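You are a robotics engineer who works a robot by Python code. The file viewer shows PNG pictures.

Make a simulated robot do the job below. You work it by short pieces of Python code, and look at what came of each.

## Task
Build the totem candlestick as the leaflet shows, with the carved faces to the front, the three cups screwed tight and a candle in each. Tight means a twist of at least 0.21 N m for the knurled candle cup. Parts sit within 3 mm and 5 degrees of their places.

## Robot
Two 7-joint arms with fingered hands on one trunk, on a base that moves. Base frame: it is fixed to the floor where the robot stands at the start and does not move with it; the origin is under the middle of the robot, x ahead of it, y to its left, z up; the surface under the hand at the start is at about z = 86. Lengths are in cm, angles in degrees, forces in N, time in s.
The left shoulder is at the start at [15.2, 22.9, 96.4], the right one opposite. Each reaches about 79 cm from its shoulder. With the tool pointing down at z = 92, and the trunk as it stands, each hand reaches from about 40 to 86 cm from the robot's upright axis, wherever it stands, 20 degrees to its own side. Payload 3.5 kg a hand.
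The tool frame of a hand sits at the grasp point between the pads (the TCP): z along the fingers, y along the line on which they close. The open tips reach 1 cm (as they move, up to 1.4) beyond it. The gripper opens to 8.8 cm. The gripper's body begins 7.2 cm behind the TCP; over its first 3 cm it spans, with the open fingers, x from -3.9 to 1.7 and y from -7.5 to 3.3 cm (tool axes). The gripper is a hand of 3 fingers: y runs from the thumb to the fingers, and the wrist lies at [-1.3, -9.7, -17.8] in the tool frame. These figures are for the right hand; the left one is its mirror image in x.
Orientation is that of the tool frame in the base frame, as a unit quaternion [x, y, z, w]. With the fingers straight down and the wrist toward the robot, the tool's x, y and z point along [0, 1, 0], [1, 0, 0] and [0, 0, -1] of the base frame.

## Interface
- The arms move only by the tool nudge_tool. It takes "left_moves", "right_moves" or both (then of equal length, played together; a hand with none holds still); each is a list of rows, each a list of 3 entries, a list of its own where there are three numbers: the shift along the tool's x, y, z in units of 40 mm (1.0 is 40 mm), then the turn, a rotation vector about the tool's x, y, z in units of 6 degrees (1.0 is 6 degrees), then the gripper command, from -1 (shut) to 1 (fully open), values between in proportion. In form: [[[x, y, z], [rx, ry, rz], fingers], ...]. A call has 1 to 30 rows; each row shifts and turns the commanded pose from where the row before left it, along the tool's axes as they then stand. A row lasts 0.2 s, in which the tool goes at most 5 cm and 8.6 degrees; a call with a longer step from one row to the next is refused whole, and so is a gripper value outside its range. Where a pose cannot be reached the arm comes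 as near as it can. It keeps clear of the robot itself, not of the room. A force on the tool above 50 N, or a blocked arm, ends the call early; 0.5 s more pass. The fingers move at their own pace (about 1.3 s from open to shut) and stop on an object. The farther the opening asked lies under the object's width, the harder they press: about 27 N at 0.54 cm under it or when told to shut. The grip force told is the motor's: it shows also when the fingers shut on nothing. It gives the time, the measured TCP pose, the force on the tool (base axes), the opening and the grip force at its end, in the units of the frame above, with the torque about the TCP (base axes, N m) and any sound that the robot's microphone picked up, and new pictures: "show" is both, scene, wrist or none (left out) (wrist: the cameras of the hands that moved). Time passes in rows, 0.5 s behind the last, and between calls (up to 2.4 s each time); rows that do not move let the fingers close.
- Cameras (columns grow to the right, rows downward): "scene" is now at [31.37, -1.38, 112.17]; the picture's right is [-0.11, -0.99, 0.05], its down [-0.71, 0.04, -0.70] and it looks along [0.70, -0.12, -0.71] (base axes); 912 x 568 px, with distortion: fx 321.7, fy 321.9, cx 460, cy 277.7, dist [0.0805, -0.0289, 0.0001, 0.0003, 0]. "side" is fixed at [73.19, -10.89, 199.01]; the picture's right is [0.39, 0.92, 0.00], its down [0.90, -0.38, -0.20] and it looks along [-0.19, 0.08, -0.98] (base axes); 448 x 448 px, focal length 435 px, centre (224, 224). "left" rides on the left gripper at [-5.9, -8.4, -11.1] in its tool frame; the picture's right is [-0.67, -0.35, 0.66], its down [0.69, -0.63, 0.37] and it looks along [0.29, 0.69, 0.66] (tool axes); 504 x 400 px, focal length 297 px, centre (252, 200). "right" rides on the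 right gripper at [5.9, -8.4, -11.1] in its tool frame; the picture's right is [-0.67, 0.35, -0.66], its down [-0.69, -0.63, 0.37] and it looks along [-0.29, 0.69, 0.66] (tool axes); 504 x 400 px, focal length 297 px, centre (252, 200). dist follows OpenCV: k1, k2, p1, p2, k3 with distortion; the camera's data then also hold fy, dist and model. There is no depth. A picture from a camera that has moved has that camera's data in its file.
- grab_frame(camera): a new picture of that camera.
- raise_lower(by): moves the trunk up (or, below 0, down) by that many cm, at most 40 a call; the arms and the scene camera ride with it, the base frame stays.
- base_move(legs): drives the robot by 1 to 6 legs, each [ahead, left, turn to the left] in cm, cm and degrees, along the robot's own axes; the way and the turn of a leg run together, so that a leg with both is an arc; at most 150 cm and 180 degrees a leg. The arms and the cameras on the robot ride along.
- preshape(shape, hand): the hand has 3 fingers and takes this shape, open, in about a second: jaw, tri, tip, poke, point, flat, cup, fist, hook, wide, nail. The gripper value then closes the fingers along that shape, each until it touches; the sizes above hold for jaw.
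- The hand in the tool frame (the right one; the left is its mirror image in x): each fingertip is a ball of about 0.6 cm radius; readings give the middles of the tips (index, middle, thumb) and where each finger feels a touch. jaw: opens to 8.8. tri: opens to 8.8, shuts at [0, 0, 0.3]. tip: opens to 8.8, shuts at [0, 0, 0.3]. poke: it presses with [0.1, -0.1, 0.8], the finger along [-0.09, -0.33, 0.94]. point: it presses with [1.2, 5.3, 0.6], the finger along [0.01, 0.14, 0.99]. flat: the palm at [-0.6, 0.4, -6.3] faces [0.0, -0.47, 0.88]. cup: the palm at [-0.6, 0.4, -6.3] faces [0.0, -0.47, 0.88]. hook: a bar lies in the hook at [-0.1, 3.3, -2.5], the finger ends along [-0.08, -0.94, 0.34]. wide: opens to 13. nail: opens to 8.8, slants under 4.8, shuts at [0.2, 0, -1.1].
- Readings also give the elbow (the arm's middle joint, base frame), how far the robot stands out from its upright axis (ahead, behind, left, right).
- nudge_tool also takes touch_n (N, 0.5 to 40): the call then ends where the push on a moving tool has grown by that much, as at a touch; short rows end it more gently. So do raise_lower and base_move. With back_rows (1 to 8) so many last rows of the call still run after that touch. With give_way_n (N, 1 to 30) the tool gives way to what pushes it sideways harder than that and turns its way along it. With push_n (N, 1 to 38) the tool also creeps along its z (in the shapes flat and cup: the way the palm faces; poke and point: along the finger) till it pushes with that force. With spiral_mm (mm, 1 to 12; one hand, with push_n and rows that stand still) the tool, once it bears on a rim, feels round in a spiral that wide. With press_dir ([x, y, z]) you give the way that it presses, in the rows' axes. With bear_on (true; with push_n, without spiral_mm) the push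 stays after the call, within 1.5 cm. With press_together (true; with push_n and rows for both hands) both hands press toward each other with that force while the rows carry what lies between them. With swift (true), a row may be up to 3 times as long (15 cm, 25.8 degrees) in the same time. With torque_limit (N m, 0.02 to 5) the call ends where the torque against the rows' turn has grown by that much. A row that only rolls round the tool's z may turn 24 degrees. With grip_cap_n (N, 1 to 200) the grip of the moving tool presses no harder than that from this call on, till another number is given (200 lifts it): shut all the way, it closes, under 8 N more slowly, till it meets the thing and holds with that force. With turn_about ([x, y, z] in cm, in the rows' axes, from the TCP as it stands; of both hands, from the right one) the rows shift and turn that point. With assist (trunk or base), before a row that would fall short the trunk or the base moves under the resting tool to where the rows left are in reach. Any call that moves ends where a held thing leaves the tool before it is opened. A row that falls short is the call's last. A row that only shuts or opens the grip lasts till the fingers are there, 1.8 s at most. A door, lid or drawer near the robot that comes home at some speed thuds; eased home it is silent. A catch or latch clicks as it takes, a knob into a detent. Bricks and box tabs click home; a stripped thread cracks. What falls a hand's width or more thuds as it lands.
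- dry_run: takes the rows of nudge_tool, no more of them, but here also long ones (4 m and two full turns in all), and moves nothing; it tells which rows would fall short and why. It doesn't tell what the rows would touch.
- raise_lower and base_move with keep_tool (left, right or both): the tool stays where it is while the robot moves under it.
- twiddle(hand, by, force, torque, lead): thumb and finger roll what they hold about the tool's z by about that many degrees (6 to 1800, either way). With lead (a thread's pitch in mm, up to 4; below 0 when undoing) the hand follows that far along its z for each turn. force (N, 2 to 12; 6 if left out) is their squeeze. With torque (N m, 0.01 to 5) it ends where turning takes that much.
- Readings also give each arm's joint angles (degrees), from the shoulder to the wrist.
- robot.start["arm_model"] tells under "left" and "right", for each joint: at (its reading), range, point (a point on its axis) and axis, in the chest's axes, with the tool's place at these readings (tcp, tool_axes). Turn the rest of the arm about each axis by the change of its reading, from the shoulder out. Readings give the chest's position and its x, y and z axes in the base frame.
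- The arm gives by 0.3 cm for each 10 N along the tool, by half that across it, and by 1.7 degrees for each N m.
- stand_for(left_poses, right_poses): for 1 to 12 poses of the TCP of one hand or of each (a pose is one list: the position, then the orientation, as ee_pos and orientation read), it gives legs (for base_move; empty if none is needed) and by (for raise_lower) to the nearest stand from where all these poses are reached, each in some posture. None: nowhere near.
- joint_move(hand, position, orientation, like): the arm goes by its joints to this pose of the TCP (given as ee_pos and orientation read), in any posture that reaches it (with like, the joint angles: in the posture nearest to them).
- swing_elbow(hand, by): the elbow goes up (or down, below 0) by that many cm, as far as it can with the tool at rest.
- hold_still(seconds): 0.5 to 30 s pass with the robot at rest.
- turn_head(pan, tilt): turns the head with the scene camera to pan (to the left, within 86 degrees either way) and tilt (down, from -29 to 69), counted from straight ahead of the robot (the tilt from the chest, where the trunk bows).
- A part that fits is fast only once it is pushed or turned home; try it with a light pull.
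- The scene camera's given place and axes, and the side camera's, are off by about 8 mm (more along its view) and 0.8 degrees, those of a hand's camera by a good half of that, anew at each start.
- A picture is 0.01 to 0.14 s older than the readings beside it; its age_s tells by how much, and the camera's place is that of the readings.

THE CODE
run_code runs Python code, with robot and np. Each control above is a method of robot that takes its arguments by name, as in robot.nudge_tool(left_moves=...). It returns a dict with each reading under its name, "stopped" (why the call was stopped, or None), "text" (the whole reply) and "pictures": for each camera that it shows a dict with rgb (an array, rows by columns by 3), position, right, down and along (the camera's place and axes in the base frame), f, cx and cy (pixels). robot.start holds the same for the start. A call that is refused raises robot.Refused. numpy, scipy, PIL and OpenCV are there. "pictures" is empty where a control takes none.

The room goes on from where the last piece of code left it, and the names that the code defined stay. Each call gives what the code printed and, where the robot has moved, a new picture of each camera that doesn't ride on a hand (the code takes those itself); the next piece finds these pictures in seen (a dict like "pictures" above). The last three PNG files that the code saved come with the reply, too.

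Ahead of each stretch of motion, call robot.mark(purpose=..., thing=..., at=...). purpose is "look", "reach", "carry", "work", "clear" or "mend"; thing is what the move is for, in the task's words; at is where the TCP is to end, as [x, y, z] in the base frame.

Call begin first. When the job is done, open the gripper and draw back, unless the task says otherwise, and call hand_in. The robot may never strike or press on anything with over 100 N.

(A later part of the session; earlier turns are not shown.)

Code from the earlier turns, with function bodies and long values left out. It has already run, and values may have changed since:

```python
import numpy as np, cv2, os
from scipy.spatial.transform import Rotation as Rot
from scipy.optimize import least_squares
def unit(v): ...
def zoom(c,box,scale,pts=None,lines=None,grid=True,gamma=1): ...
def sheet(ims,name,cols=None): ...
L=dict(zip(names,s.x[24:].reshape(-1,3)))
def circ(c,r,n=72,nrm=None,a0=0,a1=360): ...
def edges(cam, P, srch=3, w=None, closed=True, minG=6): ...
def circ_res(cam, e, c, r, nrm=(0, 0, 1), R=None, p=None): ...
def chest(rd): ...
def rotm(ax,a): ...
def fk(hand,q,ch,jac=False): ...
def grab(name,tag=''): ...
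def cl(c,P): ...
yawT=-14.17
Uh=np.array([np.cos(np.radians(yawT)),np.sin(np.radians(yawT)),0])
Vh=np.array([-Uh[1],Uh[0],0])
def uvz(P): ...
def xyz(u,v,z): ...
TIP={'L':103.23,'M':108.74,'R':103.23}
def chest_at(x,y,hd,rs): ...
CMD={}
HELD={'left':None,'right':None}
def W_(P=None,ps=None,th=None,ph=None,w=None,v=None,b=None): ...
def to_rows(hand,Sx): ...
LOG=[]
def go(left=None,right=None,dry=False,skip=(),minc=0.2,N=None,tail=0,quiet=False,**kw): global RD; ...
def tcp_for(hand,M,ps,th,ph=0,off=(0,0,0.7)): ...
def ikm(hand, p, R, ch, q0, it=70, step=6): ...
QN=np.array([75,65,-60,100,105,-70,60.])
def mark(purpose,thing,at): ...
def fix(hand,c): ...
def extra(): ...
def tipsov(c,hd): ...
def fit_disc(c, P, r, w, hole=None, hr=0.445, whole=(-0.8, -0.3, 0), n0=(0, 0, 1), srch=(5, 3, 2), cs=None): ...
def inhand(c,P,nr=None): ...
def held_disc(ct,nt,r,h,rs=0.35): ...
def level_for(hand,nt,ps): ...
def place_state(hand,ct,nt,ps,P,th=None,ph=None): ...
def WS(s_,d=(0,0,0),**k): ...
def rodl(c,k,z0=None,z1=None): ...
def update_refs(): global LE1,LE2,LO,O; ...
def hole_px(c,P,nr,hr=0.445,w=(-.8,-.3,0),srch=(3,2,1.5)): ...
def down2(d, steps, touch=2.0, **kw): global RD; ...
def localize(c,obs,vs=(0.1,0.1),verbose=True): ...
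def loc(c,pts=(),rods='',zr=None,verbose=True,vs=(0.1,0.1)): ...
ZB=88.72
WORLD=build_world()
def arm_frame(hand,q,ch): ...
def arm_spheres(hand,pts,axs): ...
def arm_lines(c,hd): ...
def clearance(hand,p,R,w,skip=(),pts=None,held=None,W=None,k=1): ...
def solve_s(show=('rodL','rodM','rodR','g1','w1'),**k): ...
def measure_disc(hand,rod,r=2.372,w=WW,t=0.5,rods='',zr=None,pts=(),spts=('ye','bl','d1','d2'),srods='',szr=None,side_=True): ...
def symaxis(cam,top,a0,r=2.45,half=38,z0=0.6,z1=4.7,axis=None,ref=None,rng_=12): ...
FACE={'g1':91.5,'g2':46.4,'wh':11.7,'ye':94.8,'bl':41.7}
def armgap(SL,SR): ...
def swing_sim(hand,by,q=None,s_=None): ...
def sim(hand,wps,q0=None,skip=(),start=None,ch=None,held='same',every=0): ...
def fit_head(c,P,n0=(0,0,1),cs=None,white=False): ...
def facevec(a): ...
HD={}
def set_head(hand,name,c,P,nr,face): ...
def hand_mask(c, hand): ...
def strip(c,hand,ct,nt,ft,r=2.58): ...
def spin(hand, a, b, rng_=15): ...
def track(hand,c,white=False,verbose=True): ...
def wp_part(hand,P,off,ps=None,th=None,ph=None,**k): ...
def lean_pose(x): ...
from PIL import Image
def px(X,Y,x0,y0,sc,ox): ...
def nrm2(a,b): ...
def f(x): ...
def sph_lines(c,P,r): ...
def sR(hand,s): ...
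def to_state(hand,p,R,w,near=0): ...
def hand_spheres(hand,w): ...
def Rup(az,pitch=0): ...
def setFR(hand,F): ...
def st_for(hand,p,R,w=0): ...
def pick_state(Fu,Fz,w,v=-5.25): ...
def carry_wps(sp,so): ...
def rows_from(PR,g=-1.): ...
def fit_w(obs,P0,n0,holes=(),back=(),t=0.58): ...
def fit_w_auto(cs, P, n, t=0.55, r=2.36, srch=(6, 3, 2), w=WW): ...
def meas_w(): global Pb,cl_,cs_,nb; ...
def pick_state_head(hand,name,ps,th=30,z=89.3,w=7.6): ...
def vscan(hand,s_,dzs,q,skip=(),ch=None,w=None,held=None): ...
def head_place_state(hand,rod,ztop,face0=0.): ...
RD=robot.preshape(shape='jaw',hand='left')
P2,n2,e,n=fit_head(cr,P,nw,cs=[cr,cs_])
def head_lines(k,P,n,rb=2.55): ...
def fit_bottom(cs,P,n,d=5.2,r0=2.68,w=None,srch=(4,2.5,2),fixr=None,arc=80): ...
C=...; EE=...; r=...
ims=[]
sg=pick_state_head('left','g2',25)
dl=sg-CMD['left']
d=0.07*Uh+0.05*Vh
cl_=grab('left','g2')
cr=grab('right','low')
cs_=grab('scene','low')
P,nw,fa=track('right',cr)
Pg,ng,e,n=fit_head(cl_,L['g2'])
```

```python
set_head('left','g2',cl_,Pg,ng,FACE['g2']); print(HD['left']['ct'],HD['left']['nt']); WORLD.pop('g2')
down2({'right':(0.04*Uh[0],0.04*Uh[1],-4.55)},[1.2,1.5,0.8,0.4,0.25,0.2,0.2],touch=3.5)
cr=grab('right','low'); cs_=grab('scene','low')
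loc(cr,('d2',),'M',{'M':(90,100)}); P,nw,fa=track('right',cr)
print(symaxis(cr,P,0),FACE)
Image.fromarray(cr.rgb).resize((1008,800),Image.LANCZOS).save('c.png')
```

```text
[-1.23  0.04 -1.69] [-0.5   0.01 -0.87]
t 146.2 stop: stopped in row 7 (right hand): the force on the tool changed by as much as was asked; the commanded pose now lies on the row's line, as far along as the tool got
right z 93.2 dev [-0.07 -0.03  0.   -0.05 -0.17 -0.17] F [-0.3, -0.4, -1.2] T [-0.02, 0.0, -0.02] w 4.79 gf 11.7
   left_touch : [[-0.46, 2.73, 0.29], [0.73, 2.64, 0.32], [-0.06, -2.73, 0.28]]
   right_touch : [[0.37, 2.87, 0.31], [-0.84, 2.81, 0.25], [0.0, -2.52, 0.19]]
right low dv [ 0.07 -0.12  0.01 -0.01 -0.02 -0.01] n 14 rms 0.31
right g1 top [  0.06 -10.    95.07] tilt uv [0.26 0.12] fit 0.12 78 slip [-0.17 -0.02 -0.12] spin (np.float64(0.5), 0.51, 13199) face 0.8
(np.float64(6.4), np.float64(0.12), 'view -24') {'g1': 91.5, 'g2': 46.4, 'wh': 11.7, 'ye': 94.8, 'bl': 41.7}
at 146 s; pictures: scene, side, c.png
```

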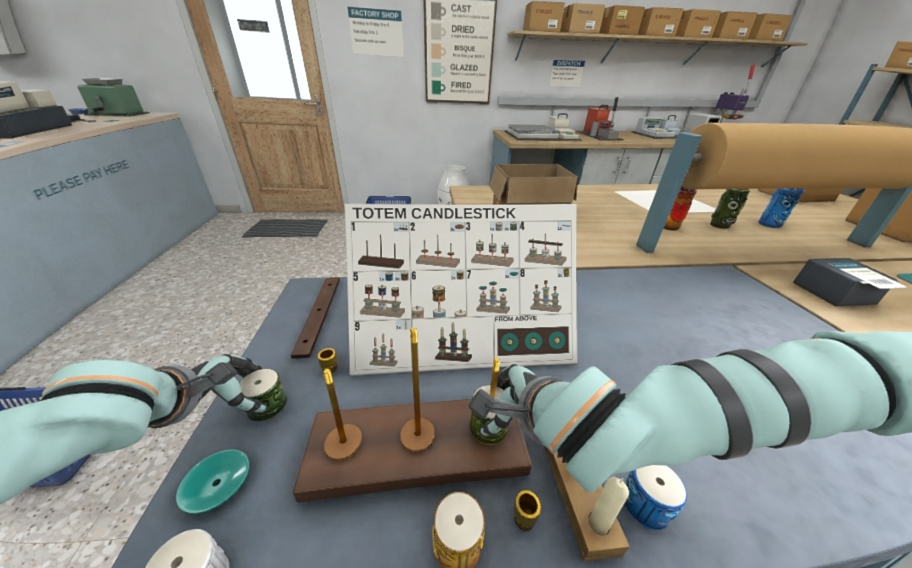

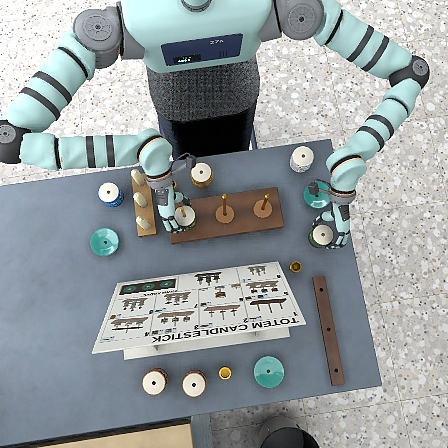

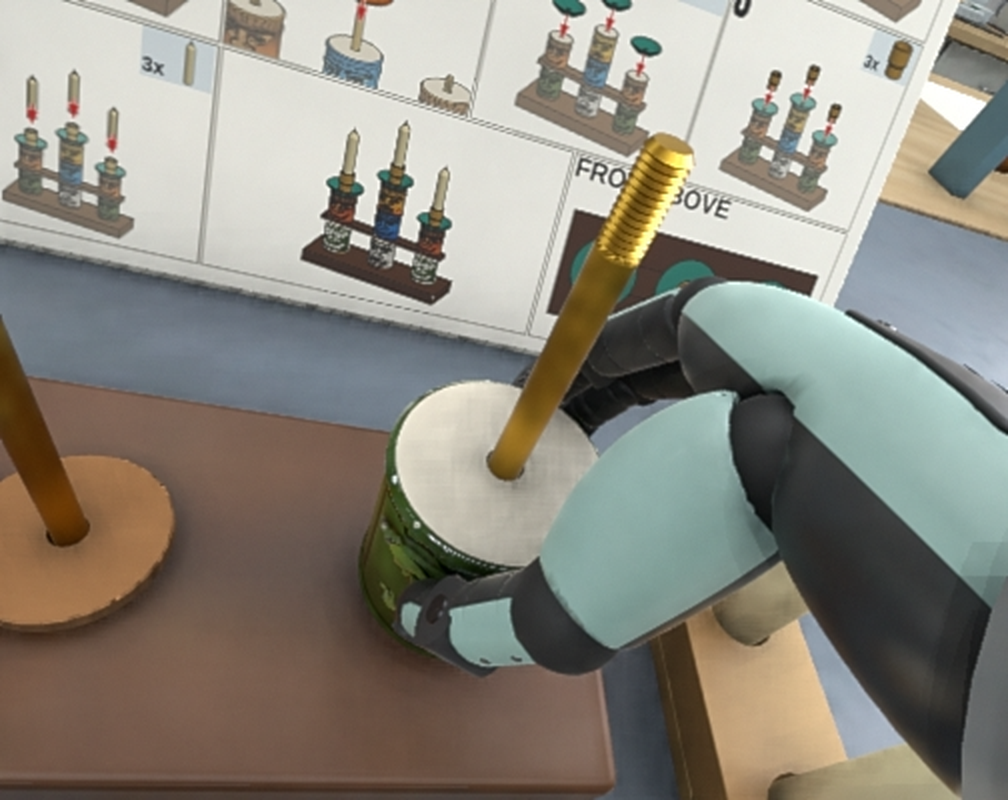

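```python
print(QN)
for k in ('leaf','foot','strut-21','strut3','rack','k1','bar','d3','table'): print(k,WORLD[k][0],[np.round(v,2).tolist() if not np.isscalar(v) else v for v in WORLD[k][1:]])
qr=np.array(RD['right_joint angles'])
for th in (30,20):
  for ps in (-15,0,15,30,45,60):
    s_=pick_state_head('right','bl',ps,th); print('bl pick',th,ps,vscan('right',s_,(14,8,4,0),qr,('bl','table'))[0])
```

```text
[ 75.  65. -60. 100. 105. -70.  60.]
leaf box [[69.3, -15.55, 99.9], [14.97, 21.0, 0.4], [[0.49, 0.24, -0.84], [-0.12, 0.97, 0.21], [0.86, 0.0, 0.51]]]
foot box [[71.14, -16.01, 86.32], [10.0, 21.0, 0.3], [[0.97, 0.24, 0.0], [-0.24, 0.97, 0.0], [0.0, 0.0, 1.0]]]
strut-21 box [[71.01, -28.77, 95.0], [5.0, 0.4, 9.0], [[0.97, 0.24, 0.0], [-0.24, 0.97, 0.0], [0.0, 0.0, 1.0]]]
strut3 box [[77.01, -5.01, 95.0], [5.0, 0.4, 9.0], [[0.97, 0.24, 0.0], [-0.24, 0.97, 0.0], [0.0, 0.0, 1.0]]]
rack box [[40.18, -19.95, 87.8], [8.4, 2.4, 1.2], [[0.97, 0.24, 0.0], [-0.24, 0.97, 0.0], [0.0, 0.0, 1.0]]]
k1 cyl [[46.05, -21.43], 1.05, 86.12, 97.3]
bar box [[87.91, 11.21, 87.05], [13.3, 1.6, 0.5], [[0.97, 0.24, 0.0], [-0.24, 0.97, 0.0], [0.0, 0.0, 1.0]]]
d3 cyl [[91.62, -6.76], 3.7, 86.12, 87.9]
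table box [[54.05, -51.82, 84.12], [32.6, 80.0, 2.0], [[0.97, 0.24, 0.0], [-0.24, 0.97, 0.0], [0.0, 0.0, 1.0]]]
bl pick 30 -15 e0.9 mg2(j2) q[-15, 145, -16, 142, 134, 34, 14] elb[-31, -42, 131] [(3.8, 'd2', 20), (4.1, 'rack', 0), (5.7, 'k3', 0)]
bl pick 30 0 e0.0 mg4(j4) q[62, 116, -80, 138, 63, -13, 77] elb[-39, -52, 121] [(3.8, 'd2', 21), (4.8, 'rack', 10), (6.2, 'k2', 10)]
bl pick 30 15 e0.0 mg12(j4) q[85, 113, -101, 130, 131, -19, 2] elb[-38, -52, 119] [(3.7, 'rack', 10), (4.0, 'd2', 23), (5.0, 'k2', 10)]
bl pick 30 30 e0.0 mg5(j5) q[86, 108, -100, 122, 155, -34, -22] elb[-36, -52, 119] [(2.7, 'rack', 10), (4.0, 'k2', 10), (4.5, 'd2', 23)]
bl pick 30 45 e0.6 mg2(j3) q[50, 102, -58, 114, 159, -53, -23] elb[-34, -53, 116] [(1.9, 'rack', 10), (3.2, 'k2', 10), (4.1, 'wick2', 10)]
bl pick 30 60 e0.9 mg2(j5) q[23, 64, -1, 105, 145, -108, 13] elb[-33, -50, 97] [(1.3, 'rack', 10), (2.9, 'k2', 13), (3.7, 'wick2', 13)]
bl pick 20 -15 e2.1 mg2(j2) q[-13, 141, -9, 142, 9, -29, 170] elb[-32, -43, 131] [(3.9, 'd2', 20), (4.1, 'rack', 0), (5.7, 'k3', 0)]
bl pick 20 0 e0.0 mg2(j4) q[40, 115, -52, 141, 58, -27, 91] elb[-38, -52, 121] [(3.8, 'd2', 20), (4.8, 'rack', 10), (6.1, 'k2', 10)]
bl pick 20 15 e0.0 mg7(j4) q[81, 113, -93, 136, 93, -23, 38] elb[-38, -52, 120] [(3.7, 'rack', 10), (4.2, 'd2', 21), (5.0, 'k2', 10)]
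bl pick 20 30 e0.0 mg14(j4) q[86, 110, -97, 129, 129, -30, -3] elb[-37, -52, 119] [(2.7, 'rack', 10), (3.9, 'k2', 10), (4.8, 'd2', 22)]
bl pick 20 45 e0.0 mg6(j5) q[85, 106, -94, 122, 147, -42, -24] elb[-35, -52, 119] [(1.9, 'rack', 10), (3.2, 'k2', 10), (4.1, 'wick2', 10)]
bl pick 20 60 e1.0 mg2(j5) q[112, 99, -124, 114, 161, -52, -42] elb[-31, -51, 120] [(1.3, 'rack', 10), (2.8, 'k2', 13), (3.7, 'wick2', 12)]
at 146 s; pictures: none, as the robot has not moved
```

```python
def stand(u,v,hd,rs):
    b=xyz(u,v,0); return chest_at(b[0],b[1],hd+yawT,rs)
def best(hand,s_,ch,skip=(),w=None,held=None,seeds=None):
    R=sR(hand,s_); o=[]
    for q0 in seeds or (QN,[90,70,-75,120,70,-70,130],[70,60,-60,90,140,-70,0]):
        q,e,pts,mg=ikm(hand,s_[:3],R,ch,np.array(q0,float)); o.append((e>0.15,-mg.min() if e<=0.15 else e,q,pts,mg,e))
    o.sort(key=lambda t:t[:2]); bad,_,q,pts,mg,e=o[0]
    if bad: return 'X(%.1f)'%e
    return 'mg%d(j%d) q%s elb%s %s'%(mg.min(),mg.argmin()+1,np.round(q).astype(int).tolist(),uvz(pts[3]).round().astype(int).tolist(),clearance(hand,s_[:3],R,w or s_[6],skip,pts,held,k=2))
def head_at(hand,xy,ztop,ps,th=30): return np.r_[tcp_for(hand,np.r_[xy[:2],ztop-2.3],ps,th,0,(-0.1 if hand=='right' else 0.1,0,0.35)),ps,th,0,5.5]
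for st in ((17,62,-90,13),(17,62,-90,0),(22,60,-100,5)):
    ch=stand(*st); print('stand',st)
    for ps in (-42,-27,-12):
        for zt in (114.6,101.3): print('  blue',ps,zt,best('right',head_at('right',L['rodM'],zt,ps),ch,('table',)))
```

```text
stand (17, 62, -90, 13)
  blue -42 114.6 mg30(j5) q[94, 39, -14, 43, 134, -131, 36] elb[-15, 24, 113] [(4.1, 'rodM', 20), (10.9, 'rodR', 20)]
  blue -42 101.3 mg39(j5) q[75, 37, -13, 56, 124, -118, 25] elb[-17, 25, 103] [(2.0, 'rodM', 19), (3.9, 'rodR', 28)]
  blue -27 114.6 X(0.9)
  blue -27 101.3 mg31(j6) q[86, 32, -12, 33, 131, -133, 13] elb[-13, 23, 108] [(2.0, 'rodM', 19), (3.7, 'rodR', 29)]
  blue -12 114.6 X(3.7)
  blue -12 101.3 X(2.0)
stand (17, 62, -90, 0)
  blue -42 114.6 mg7(j5) q[128, 48, -25, 37, 157, -147, 59] elb[-14, 20, 108] [(4.1, 'rodM', 20), (7.1, 'wh', 50)]
  blue -42 101.3 mg17(j5) q[99, 53, -17, 69, 146, -127, 52] elb[-20, 19, 95] [(-0.2, 'wh', 49), (2.0, 'rodM', 19)]
  blue -27 114.6 X(1.5)
  blue -27 101.3 mg3(j5) q[106, 50, -23, 55, 161, -140, 44] elb[-18, 18, 97] [(0.3, 'wh', 49), (2.0, 'rodM', 19)]
  blue -12 114.6 X(5.0)
  blue -12 101.3 X(3.3)
stand (22, 60, -100, 5)
  blue -42 114.6 mg17(j4) q[124, 33, -13, 20, 139, -146, 40] elb[-10, 24, 113] [(4.1, 'rodM', 20), (10.9, 'rodR', 20)]
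  blue -42 101.3 mg25(j5) q[95, 38, -17, 56, 138, -128, 37] elb[-16, 23, 99] [(2.0, 'rodM', 19), (2.6, 'wh', 48)]
  blue -27 114.6 X(2.7)
  blue -27 101.3 mg13(j5) q[105, 33, -20, 35, 150, -145, 29] elb[-12, 22, 103] [(2.0, 'rodM', 19), (3.7, 'rodR', 29)]
  blue -12 114.6 X(6.7)
  blue -12 101.3 X(1.5)
at 146 s; pictures: none, as the robot has not moved
```

```python
def feas(hand,s_,ch,skip=(),w=None,held=None,W=None,mgmin=6,q6=118,cmin=0.5):
    R=sR(hand,s_)
    # quick reach test
    sh=fk(hand,np.array(QN,float),ch)[2][1]; wr=s_[:3]+R@np.array([-1.3 if hand=='right' else 1.3,-9.7,-17.8])
    if np.linalg.norm(wr-sh)>RMAX: return None
    for q0 in (QN,[90,70,-75,120,70,-70,130],[70,60,-60,90,140,-70,0]):
        q,e,pts,mg=ikm(hand,s_[:3],R,ch,np.array(q0,float),it=40)
        if e<0.15 and mg.min()>=mgmin and abs(q[5])<q6:
            c=clearance(hand,s_[:3],R,w or s_[6],skip,pts,held,W=W)
            return (q,c) if c[0]>=cmin else (None,c)
    return None
q_=np.array([70,20,-20,8,100,-60,60.]); pts=fk('left',q_,chest(RD))[2]; RMAX=np.linalg.norm(pts[5]-pts[1]); print('rmax',RMAX, np.linalg.norm(pts[3]-pts[1]),np.linalg.norm(pts[5]-pts[3]))
def rng_str(fn,psis):
    o=[]
    for ps in psis:
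        r=fn(ps); o.append('.' if r is None else ('#' if r[0] is not None else r[1][1][0]))
    return ''.join(o)
PS=list(range(-210,31,10)); print('psi from',PS[0],'to',PS[-1],'step 10;  -180 is idx 3, -90 idx 12, 0 idx 21')
def both(a,b): 
    return None if a is None or b is None else (a if a[0] is None else b)
import time; t0=time.time()
def scanS(st):
    ch=stand(*st); print('stand',st); print(' '*14+''.join('|' if p%90==0 else ' ' for p in PS)); sk=('table','wh','g2','wL','wM','wR')
    for nm in('r1','r2'):
        for th in (30,45): print('%-14s'%('L %s th%d'%(nm,th))+rng_str(lambda ps:feas('left',head_at('left',L[nm],91.6,ps,th),ch,sk+(nm,'bar'),w=7.6),PS))
    for rod in 'LR': print('%-14s'%('L red on '+rod)+rng_str(lambda ps:both(feas('left',head_at('left',L['rod'+rod],109.2,ps),ch,sk+('bar',)),feas('left',head_at('left',L['rod'+rod],101.3,ps),ch,sk+('bar',))),PS))
    print('%-14s'%'R ye pick'+rng_str(lambda ps:feas('right',head_at('right',L['ye'],91.6,ps),ch,sk+('ye',),w=7.6),PS))
    print('%-14s'%'R on M top'+rng_str(lambda ps:feas('right',head_at('right',L['rodM'],114.6,ps),ch,sk),PS))
    print('%-14s'%'R on M 107'+rng_str(lambda ps:feas('right',head_at('right',L['rodM'],106.8,ps),ch,sk),PS))
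    print('%-14s'%'R on M 101'+rng_str(lambda ps:feas('right',head_at('right',L['rodM'],101.3,ps),ch,sk),PS))
scanS((17,61,-90,5)); print(time.time()-t0)
```

```text
rmax 58.96035039878656 30.247988716769367 28.736269008888645
psi from -210 to 30 step 10;  -180 is idx 3, -90 idx 12, 0 idx 21
stand (17, 61, -90, 5)
                 |        |        |   
L r1 th30     ..............######.....
L r1 th45     ..............#####dss...
L r2 th30     ..........########.....s.
L r2 th45     ...........########ssssss
L red on L    .....llllllll##..........
L red on R    .........................
R ye pick     .......#########.........
R on M top    ......#########..........
R on M 107    .......#########.........
R on M 101    .......##########........
8.477083683013916
at 146 s; pictures: none, as the robot has not moved
```

```python
WORLD['hR']=('cyl',L['rodR'][:2].copy(),2.75,ZB,94.85); WORLD['hL']=('cyl',L['rodL'][:2].copy(),2.75,ZB,94.85)
hdr=' '*14+''.join('|' if p%90==0 else ' ' for p in PS)
for st in ((-48.5,0,0,13),(-48.5,20,0,13),(-46,30,-20,13),(-42,45,-35,13)):
    ch=stand(*st); print('stand',st); print(hdr); sk=('table',)
    print('%-14s'%'L wh'+rng_str(lambda ps:feas('left',head_at('left',L['wh'],91.6,ps),ch,sk+('wh',),w=7.6),PS))
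    for zt in (114.6,94.8): print('%-14s'%('L M %d'%zt)+rng_str(lambda ps:feas('left',head_at('left',L['rodM'],zt,ps),ch,sk+('wh',),w=7),PS))
def scanS(st,full=True):
    ch=stand(*st); print('stand',st,'shoulder',uvz(fk('left',np.array(QN,float),ch)[2][1]).round()); print(hdr); sk=('table','wh','g2','wL','wM','wR')
    for nm in('r1','r2'):
        print('%-14s'%('L %s'%nm)+rng_str(lambda ps:feas('left',head_at('left',L[nm],91.6,ps,30),ch,sk+(nm,'bar'),w=7.6),PS))
    for rod in 'LR': print('%-14s'%('L red on '+rod)+rng_str(lambda ps:both(feas('left',head_at('left',L['rod'+rod],109.2,ps),ch,sk+('bar',)),feas('left',head_at('left',L['rod'+rod],101.3,ps),ch,sk+('bar',))),PS))
for st in ((10,60,-120,5),(0,60,-120,5),(5,60,-135,10),(-5,60,-100,10)): scanS(st)
```

```text
stand (-48.5, 0, 0, 13)
                 |        |        |   
L wh          #...........########.....
L M 114       ...............##########
L M 94        .............##rrrrr###..
stand (-48.5, 20, 0, 13)
                 |        |        |   
L wh          .........#########.......
L M 114       ..............###########
L M 94        .............##rrrrr###..
stand (-46, 30, -20, 13)
                 |        |        |   
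L wh          .......########..........
L M 114       ............#############
L M 94        ...........####rrrrr##...
stand (-42, 45, -35, 13)
                 |        |        |   
L wh          .......#########.........
L M 114       .............###########.
L M 94        ............###rrrrr##...
stand (10, 60, -120, 5) shoulder [ 24.  37. 100.]
                 |        |        |   
L r1          ...........#######dsff...
L r2          ...........########s.....
L red on L    ....lllllll..............
L red on R    ........llllllll.........
stand (0, 60, -120, 5) shoulder [ 14.  37. 100.]
                 |        |        |   
L r1          .............######sssss.
L r2          ............#######sss...
L red on L    .......ll#...............
L red on R    .........llllllll........
stand (5, 60, -135, 10) shoulder [ 14.  36. 107.]
                 |        |        |   
L r1          .............ll#####sss..
L r2          ..........#########ss...l
L red on L    .....lll.................
L red on R    ........llllllll.........
stand (-5, 60, -100, 10) shoulder [ 16.  45. 107.]
                 |        |        |   
L r1          .................ssss....
L r2          .............######ssssll
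L red on L    .....llll####............
L red on R    ........llllllll.........
at 146 s; pictures: none, as the robot has not moved
```

```python
def scanZ(b,rp,rq):
    print('base',b); print(hdr); sk=('table','wh','g2','wL','wM','wR')
    for rs in rp:
        ch=stand(*b,rs)
        for nm in('r1','r2'): print('%-14s'%('%s rs%d'%(nm,rs))+rng_str(lambda ps:feas('left',head_at('left',L[nm],91.6,ps,30),ch,sk+(nm,'bar'),w=7.6,cmin=1.5),PS))
    for rs in rq:
        ch=stand(*b,rs)
        for rod in 'LR': print('%-14s'%('on %s rs%d'%(rod,rs))+rng_str(lambda ps:both(feas('left',head_at('left',L['rod'+rod],109.2,ps),ch,sk+('bar',),cmin=1.5),feas('left',head_at('left',L['rod'+rod],101.3,ps),ch,sk+('bar',),cmin=1.5)),PS))
for b in ((10,60,-120),(5,58,-110),(15,58,-125)): scanZ(b,(3,10),(18,26))
```

```text
base (10, 60, -120)
                 |        |        |   
r1 rs3        ...........#dd####ds.....
r2 rs3        ...........##cccc##s.....
r1 rs10       ............r#####dssssll
r2 rs10       .........rr..cccc##s.s...
on L rs18     ...lllllllll.............
on R rs18     ......lllllllll..........
on L rs26     ...lllllllll#............
on R rs26     ........lllllllrrrrrr....
base (5, 58, -110)
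                 |        |        |   
r1 rs3        ...........#rddddddfff...
r2 rs3        ............#cccc##s.....
r1 rs10       ............r######ssssls
r2 rs10       ..........r##cccc##..sscl
on L rs18     ....lllllllll............
on R rs18     .......llllllll..........
on L rs26     ....llllll###............
on R rs26     ........#llllllrrr..r....
base (15, 58, -125)
                 |        |        |   
r1 rs3        ..........d.r######ss....
r2 rs3        .........rr##cccc##s.....
r1 rs10       ..........##r####ddfssss.
r2 rs10       ...........##cccc##......
on L rs18     ...lllllllll.............
on R rs18     .....lllllllll...........
on L rs26     ...lllllllll.............
on R rs26     .......lllllllllr...r....
at 146 s; pictures: none, as the robot has not moved
```

```python
for st in ((10,60,-120,26),(-10,60,-100,20),(-20,58,-80,15)):
    ch=stand(*st); print(st,'sh',uvz(fk('left',np.array(QN,float),ch)[2][1]).round())
    for rod,ps in (('R',-110),('R',-80),('L',-110),('L',-80)):
        print('  ',rod,ps,best('left',head_at('left',L['rod'+rod],101.3,ps),ch,('table','wh','g2','bar','hL','hR')))
for b in ((-10,60,-100),(-20,58,-85),(-30,54,-60)): scanZ(b,(),(15,24))
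```

```text
(10, 60, -120, 26) sh [ 29.  46. 125.]
   R -110 mg57(j4) q[55, 46, -43, 60, 87, -53, 48] elb[32, 17, 115] [(-3.4, 'leaf', 45), (2.4, 'rodR', 0)]
   R -80 mg65(j2) q[50, 43, -40, 74, 52, -70, 105] elb[31, 18, 112] [(-2.9, 'leaf', 45), (2.3, 'rodR', 0)]
   L -110 mg28(j4) q[34, 54, -38, 115, 60, -71, 98] elb[41, 21, 110] [(1.4, 'leaf', 41), (2.3, 'rodL', 0)]
   L -80 mg24(j4) q[24, 26, -24, 120, 43, -114, 124] elb[32, 28, 100] [(2.3, 'rodL', 0), (5.3, 'rodM', 13)]
(-10, 60, -100, 20) sh [ 12.  51. 118.]
   R -110 mg50(j4) q[64, 39, -24, 52, 98, -77, 29] elb[20, 23, 109] [(1.6, 'leaf', 44), (2.4, 'rodR', 0)]
   R -80 mg67(j4) q[65, 52, -50, 76, 75, -61, 85] elb[26, 24, 112] [(2.0, 'leaf', 44), (2.3, 'rodR', 0)]
   L -110 mg27(j4) q[38, 66, -28, 116, 91, -67, 67] elb[35, 33, 108] [(2.3, 'rodL', 0), (4.6, 'rodM', 26)]
   L -80 mg15(j4) q[34, 55, -24, 129, 68, -96, 115] elb[32, 33, 103] [(2.3, 'rodL', 0), (5.3, 'rodM', 13)]
(-20, 58, -80, 15) sh [  5.  54. 113.]
   R -110 mg13(j4) q[93, 20, -15, 15, 98, -87, 8] elb[9, 24, 113] [(2.4, 'rodR', 0), (4.0, 'rodM', 35)]
   R -80 mg61(j4) q[84, 40, -53, 64, 90, -63, 66] elb[19, 28, 110] [(2.3, 'rodR', 0), (2.7, 'rodM', 35)]
   L -110 mg37(j4) q[58, 55, -29, 107, 109, -81, 55] elb[28, 37, 103] [(2.3, 'rodL', 0), (4.6, 'rodM', 26)]
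   L -80 mg21(j4) q[63, 64, -41, 122, 82, -78, 102] elb[30, 39, 107] [(2.3, 'rodL', 0), (5.3, 'rodM', 13)]
base (-10, 60, -100)
                 |        |        |   
on L rs15     .....lll#######..........
on R rs15     ........#llllllrr........
on L rs24     ......#########..........
on R rs24     ..........#####rrrrrr#...
base (-20, 58, -85)
                 |        |        |   
on L rs15     .......#########.........
on R rs15     ..........#####rrr.......
on L rs24     .......#########.........
on R rs24     ............###rrrrrr....
base (-30, 54, -60)
                 |        |        |   
on L rs15     .........#########.......
on R rs15     ..............#rrrrrr....
on L rs24     .........#########.......
on R rs24     .........................
at 146 s; pictures: none, as the robot has not moved
```

```python
WORLD.pop('hL')
HD['left']['ps_place']=-21
sl=head_place_state('left','L',TIP['L']+5.45+0.8); print(uvz(sl[:3]),sl[3:])
s0=CMD['left'].copy()
wL=[W_(s0[:3]+[0,0,4],v=1.5,b=3),W_(np.r_[xyz(5,18,0)[:2],sl[2]+1.0],ps=0,b=5),WS(sl,(0,0,1.0),b=1.5,v=2.5),WS(sl,v=1)]
sim('left',wL,skip=('table',))
_hr=HELD['right']; HELD['right']=None
s1=CMD['right'].copy(); s1[2]-=0.2; s1[6]=7.0; R=sR('right',s1)
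wR=[W_(s1[:3]-5*R[:,2],v=2,b=2.5),W_(xyz(-4,-18,108),ps=-8,b=5),W_(xyz(-10,-26,112),ps=15,th=30,ph=0,w=7.6)]
sim('right',wR,start=s1,skip=('table',)); HELD['right']=_hr
```

```text
[  0.05  10.22 107.08] [-21.59  29.83  -0.33   0.  ]
  left 11 [(1.9, 'rodL', 107, 11), (4.3, 'd1', 3, 0), (6.2, 'c2', 110, 0), (6.6, 'base', 109, 2)] ik 0.0 margin 29 j4 [ 75.  66. -35. 115. 112. -80.  77.] elbow [-19.  45. 110.]
  right 10 [(0.6, 'hR', 4, 0), (1.6, 'rodR', 19, 0), (3.0, 'base', 20, 0), (3.7, 'k1', 28, 1)] ik 0.0 margin 5 j4 [104. 119. -72. 127. 148. -63.  43.] elbow [-41. -52. 121.]
at 146 s; pictures: none, as the robot has not moved
```

```python
def release(hand,w,dz=0.0):
    global RD
    s0=CMD[hand].copy(); s1=s0.copy(); s1[2]-=dz; s2=s1.copy(); s2[6]=w
    rows=to_rows(hand,np.array(([s0] if dz else [])+[s1,s2]))
    RD=robot.nudge_tool(**{hand+'_moves':rows}); LOG.append(RD['text']); CMD[hand]=s2; HELD[hand]=None
    print(hand,'released t',RD['clock'],RD['stopped'],'w',RD[hand+'_gripper_width'],'F',RD[hand+'_wrist_force'],[RD[k] for k in RD if 'sound' in k or 'hear' in k])
mark('clear','green head',xyz(-8,-26,113))
release('right',7.0,0.2)
s1=CMD['right'].copy(); R=sR('right',s1)
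wR=[W_(s1[:3]-5*R[:,2],v=2,b=2.5),W_(xyz(-4,-18,108),ps=-10,b=5),W_(xyz(-8,-26,113),ps=3,th=30,ph=0,w=7.6)]
mark('carry','green head',sl[:3])
go(left=wL,right=wR,skip=('table',),tail=1,N=13)
cl_=grab('left','hov'); cs_=grab('scene','hov')
loc(cl_,(),'LMR',{'L':(90,94),'M':(90,105),'R':(96,100)}); loc(cs_,('ye','bl','d1','d2'),'LMR',{'L':(90,100),'M':(90,105),'R':(96,100)})
def head_check(hand,c,cs_,rod,white=False,name='a.png',wb=(-0.3,-0.2,-0.7),scene_top=True):
    P,nw,fa=track(hand,c,white); r0=uvz(L['rod'+rod]); print('  wrist-only bottom off',(uvz(P-5.45*nw)-r0)[:2])
    P2,n2,e,n=fit_head(c,P,nw,cs=[c,cs_],white=white); print('  two-view top off',(uvz(P2)-r0)[:2],'z',P2[2],np.degrees([n2@Uh,n2@Vh]),e,n)
    C,r,e,n,EE=fit_bottom([c,cs_],P2,nw,5.2,r0=2.725,w=wb,arc=95,fixr=30); print('  bottom rim off',(uvz(C)-r0)[:2],r,e,n,'gap',round(P2[2]-5.45-TIP[rod],2))
    ims=[]
    for k,m,ee in zip((c,cs_),(100,45),EE):
        u=k.proj(P-3*nw); ims.append(zoom(k,(u[0]-m,u[1]-m,u[0]+m,u[1]+m),350/m,lines=[cl(k,circ(P2,2.545,nrm=n2)),cl(k,circ(C,r,nrm=nw))]+rodl(k,rod,TIP[rod]-8),pts=ee[::2],gamma=0.6))
    sheet(ims,name); return P2,C,fa
P2,C,fa=head_check('left',cl_,cs_,'L')
top=np.r_[L['rodR'][:2],94.85]; Pt,nt_,e,n=fit_head(cs_,top); print('R head',uvz(Pt),e,n,'face',symaxis(cs_,top,0))
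print('g2 face scene',symaxis(cs_,P2,0))
sheet([zoom(cs_,(455,385,525,455),10,gamma=0.55)],'b.png')
```

```text
right released t 147.6 None w 7.0 F [0.2, -0.3, 0.3] []
left rows 14 clear [(1.9, 'rodL', 107, 13), (4.4, 'd1', 3, 0), (6.9, 'c2', 111, 4), (8.8, 'base', 109, 5)] ik 0.02 q [ 75.  66. -35. 115. 112. -81.  77.]
right rows 14 clear [(0.6, 'hR', 4, 0), (4.1, 'rodR', 10, 5), (4.8, 'wick1', 20, 6), (14.2, 'wick2', 20, 12)] ik 0.01 q [106. 117. -70. 128. 136. -63.  63.]
left t 151.3 uvz [  0.02  10.23 106.85] ang [-21.41  29.56  -0.46] w 4.69 gf 12.1 dev [-0.03  0.01 -0.23  0.18 -0.27 -0.13] F [0.8, -0.2, -2.1] T [0.01, 0.0, -0.01] q [74.6, 67.1, -34.5, 116.1, 112.1, -79.7, 76.4]
right t 151.3 uvz [ -8.1  -26.17 112.92] ang [ 2.95 29.8   0.13] w 7.66 gf 0.2 dev [-0.14 -0.14 -0.08 -0.05 -0.2   0.13] F [0.1, 0.0, 0.1] T [0.03, 0.03, 0.06] q [103.3, 118.1, -66.8, 129.2, 136.0, -63.2, 63.0]
   left_touch : [[-0.4, 2.73, 0.28], [0.87, 2.6, 0.26], [-0.14, -2.68, 0.24]]
   left joints allow a turn about the tool's z of : [90.0, -100.0]
   right joints allow a turn about the tool's z of : [70.0, -40.0]
left hov dv [-0.06 -0.04  0.02  0.04  0.05  0.04] n 34 rms 0.49
scene hov dv [ 0.01 -0.02 -0.01  0.01  0.03 -0.  ] n 49 rms 0.23
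left g2 top [ -0.12  10.16 108.9 ] tilt uv [0.04 1.18] fit 0.12 85 slip [0.08 0.02 0.04] spin (np.float64(0.0), 0.66, 14333) face 0.0
  wrist-only bottom off [-0.11  0.06]
  two-view top off [-0.06  0.14] z 108.81886462060702 [-0.64  1.42] 0.13 187
  bottom rim off [-0.09  0.05] 2.753 0.25 67 gap 0.46
R head [-0.26 -9.91 95.44] 0.12 107 face (np.float64(3.2), np.float64(0.67), 'view -18')
g2 face scene (np.float64(0.0), np.float64(0.48), 'view 22')
at 151 s; pictures: scene, side, a.png, b.png
```

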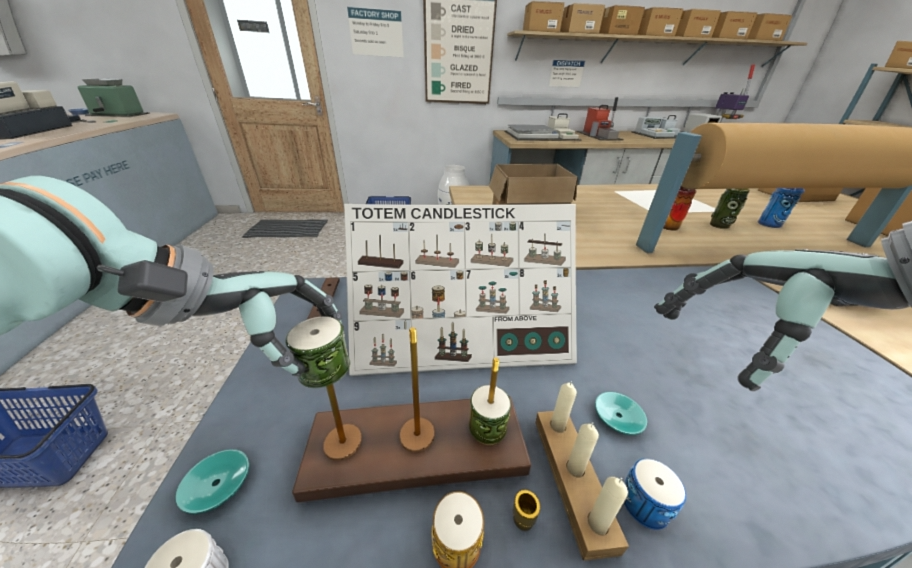

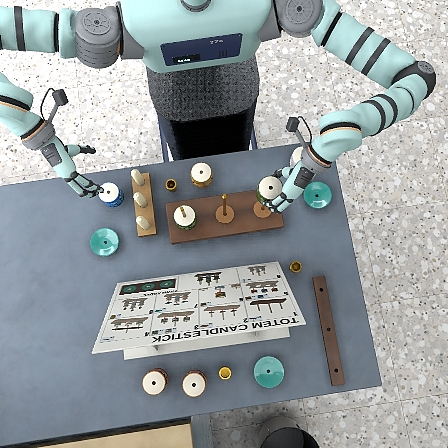

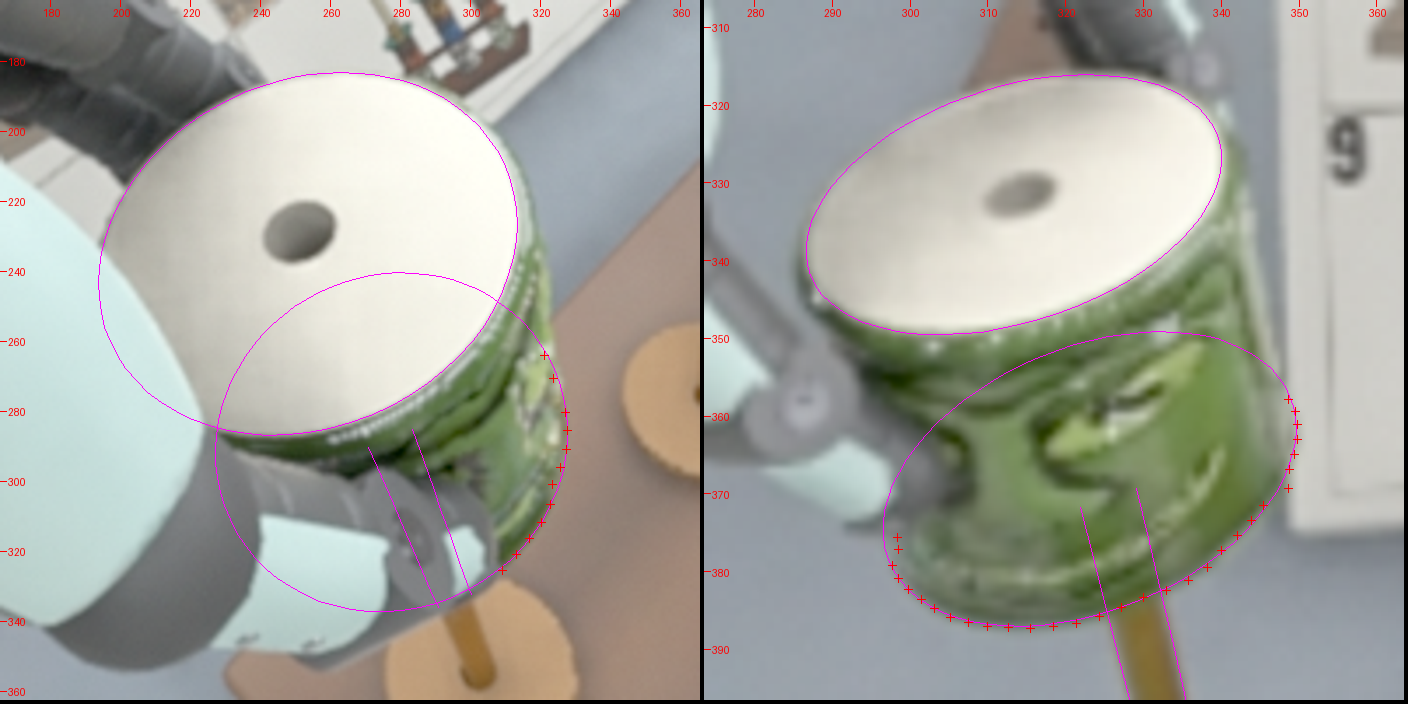

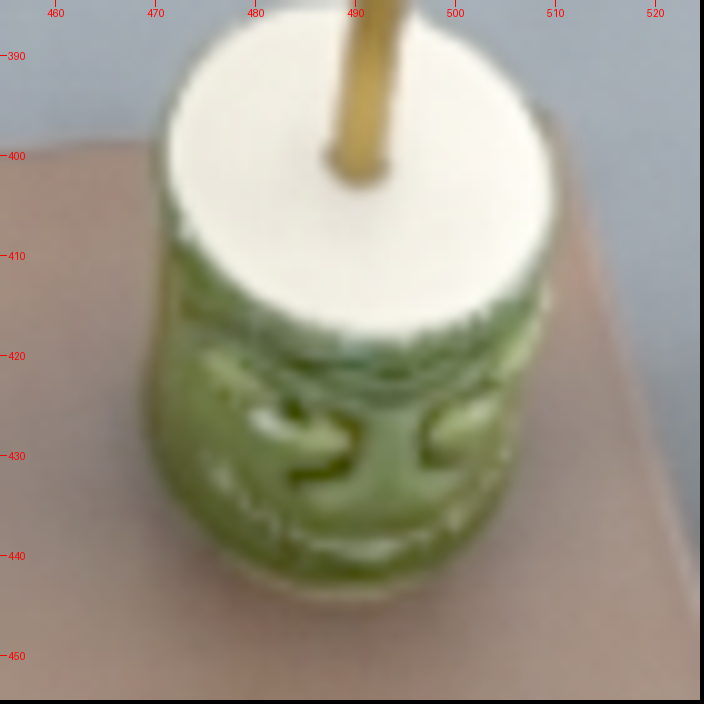

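```python
def corr(hand,c,Cb,nw,fa,rod,gain=1.0):
    fix(hand,c); s0=CMD[hand]; R=sR(hand,s0); ax=np.cross(nw,[0,0,1.]); Q=rotm([0,0,1],np.radians(-fa))@Rot.from_rotvec(ax*gain).as_matrix()
    p=np.r_[L['rod'+rod][:2],Cb[2]]+Q@(s0[:3]-Cb); s1=to_state(hand,p,Q@R,s0[6],s0[3]); d=(s1-s0)[:6]; print('corr',d); return d
nw=unit(np.array([0,0,1.])+Uh*np.radians(-0.1)+Vh*np.radians(1.15))
Cb=np.r_[(L['rodL']-0.10*Uh+0.05*Vh)[:2],P2[2]-5.45]
d=corr('left',cl_,Cb,nw,0.0,'L'); d[2]=-2.2
mark('carry','green head',CMD['left'][:3]+[0,0,-14])
down2({'left':tuple(d)},[0.1,0.15,0.2,0.25,0.3,0.35,0.4,0.45],touch=2.5)
cl_=grab('left','hov'); cs_=grab('scene','hov')
loc(cl_,(),'LMR',{'L':(90,93),'M':(90,105),'R':(96,100)}); loc(cs_,('ye','bl','d1','d2'),'LMR',{'L':(90,97),'M':(90,105),'R':(96,100)})
P2,C,fa=head_check('left',cl_,cs_,'L',name='c.png'); print('g2 face scene',symaxis(cs_,P2,0))
```

```text
left fix [-0.1   0.17 -0.18  0.01 -0.16  0.03]
corr [ 0.07 -0.14  0.01 -0.   -1.03  0.52]
t 153.4 stop: None
left z 104.7 dev [ 0.12 -0.22  0.   -0.02 -0.32 -0.15] F [1.1, 0.6, -1.4] T [0.03, 0.0, 0.0] w 4.69 gf 12.2
   left_touch : [[-0.39, 2.74, 0.27], [0.85, 2.62, 0.24], [-0.16, -2.67, 0.32]]
left hov dv [ 0.01 -0.05 -0.02  0.03  0.02  0.03] n 30 rms 0.3
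scene hov dv [ 0.02 -0.01 -0.01  0.01  0.03  0.  ] n 49 rms 0.24
left g2 top [  0.04   9.89 106.71] tilt uv [-0.01 -0.71] fit 0.14 85 slip [0.07 0.02 0.05] spin (np.float64(0.25), 0.6, 14283) face 0.3
  wrist-only bottom off [ 0.05 -0.03]
  two-view top off [ 0.09 -0.13] z 106.65375936607003 [-0.64 -0.59] 0.13 200
  bottom rim off [ 0.04 -0.07] 2.723 0.24 68 gap -1.7
g2 face scene (np.float64(-1.3), np.float64(0.36), 'view 22')
at 153 s; pictures: scene, side, c.png
```

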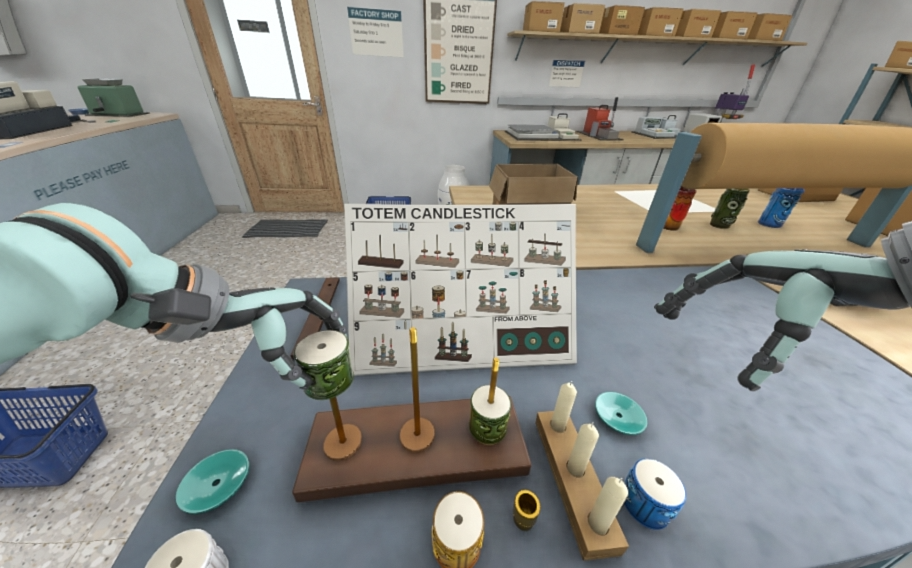

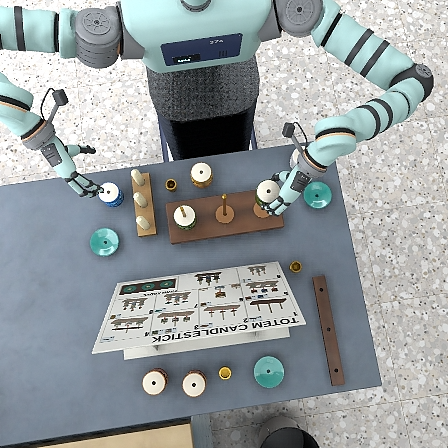

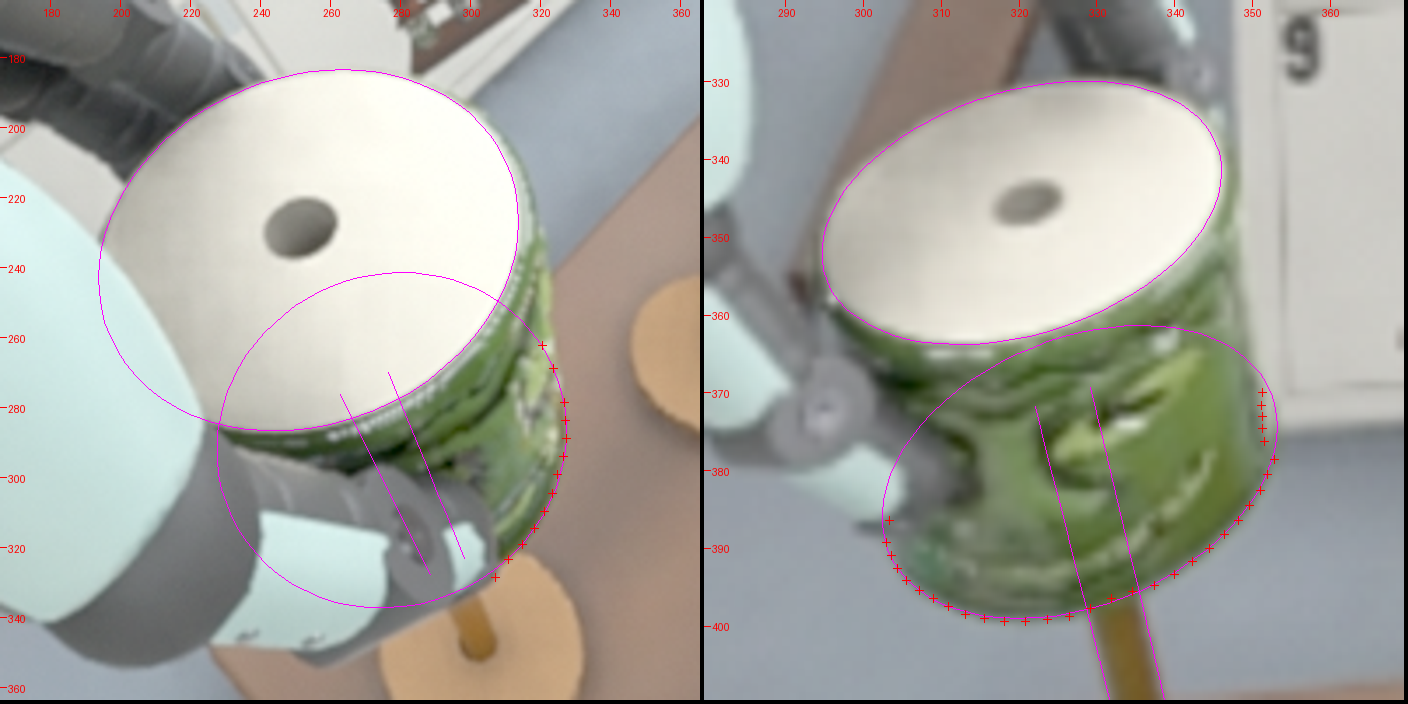

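```python
print('R face from left cam',symaxis(cl_,np.r_[L['rodR'][:2],94.85],0),symaxis(cl_,np.r_[L['rodR'][:2],94.85],-90))
d=-0.05*Uh+0.06*Vh
down2({'left':(d[0],d[1],-11.95,0.2,0.45,0)},[1,2,2,2,2,1.4,0.8,0.35,0.2,0.2],touch=4.5)
cl_=grab('left','low'); cs_=grab('scene','low')
loc(cl_,(),'MR',{'M':(90,100),'R':(96,100)}); loc(cs_,('ye','bl','d1','d2'),'MR',{'M':(90,105),'R':(96,100)})
P,nw,fa=track('left',cl_)
Image.fromarray(cl_.rgb).resize((1008,800),Image.LANCZOS).save('a.png')
```

```text
R face from left cam (np.float64(0.3), np.float64(0.84), 'view -73') (np.float64(-92.0), np.float64(0.75), 'view -73')
t 158.8 stop: None
left z 92.91 dev [ 0.14 -0.01  0.16 -0.23 -0.28 -0.31] F [-0.2, 0.3, 1.6] T [-0.06, -0.02, 0.01] w 4.76 gf 11.9
   left_touch : [[-0.44, 2.68, 0.25], [0.83, 2.59, 0.25], [-0.08, -2.72, 0.32]]
left low dv [-0.03 -0.01 -0.02  0.01  0.02 -0.01] n 5 rms 0.15
scene low dv [ 0.03 -0.02 -0.03  0.01  0.03  0.  ] n 48 rms 0.21
left g2 top [-0.05 10.04 95.03] tilt uv [-0.09  0.15] fit 0.12 80 slip [ 0.01 -0.    0.02] spin (np.float64(1.0), 0.83, 14626) face 1.1
at 159 s; pictures: scene, side, a.png
```

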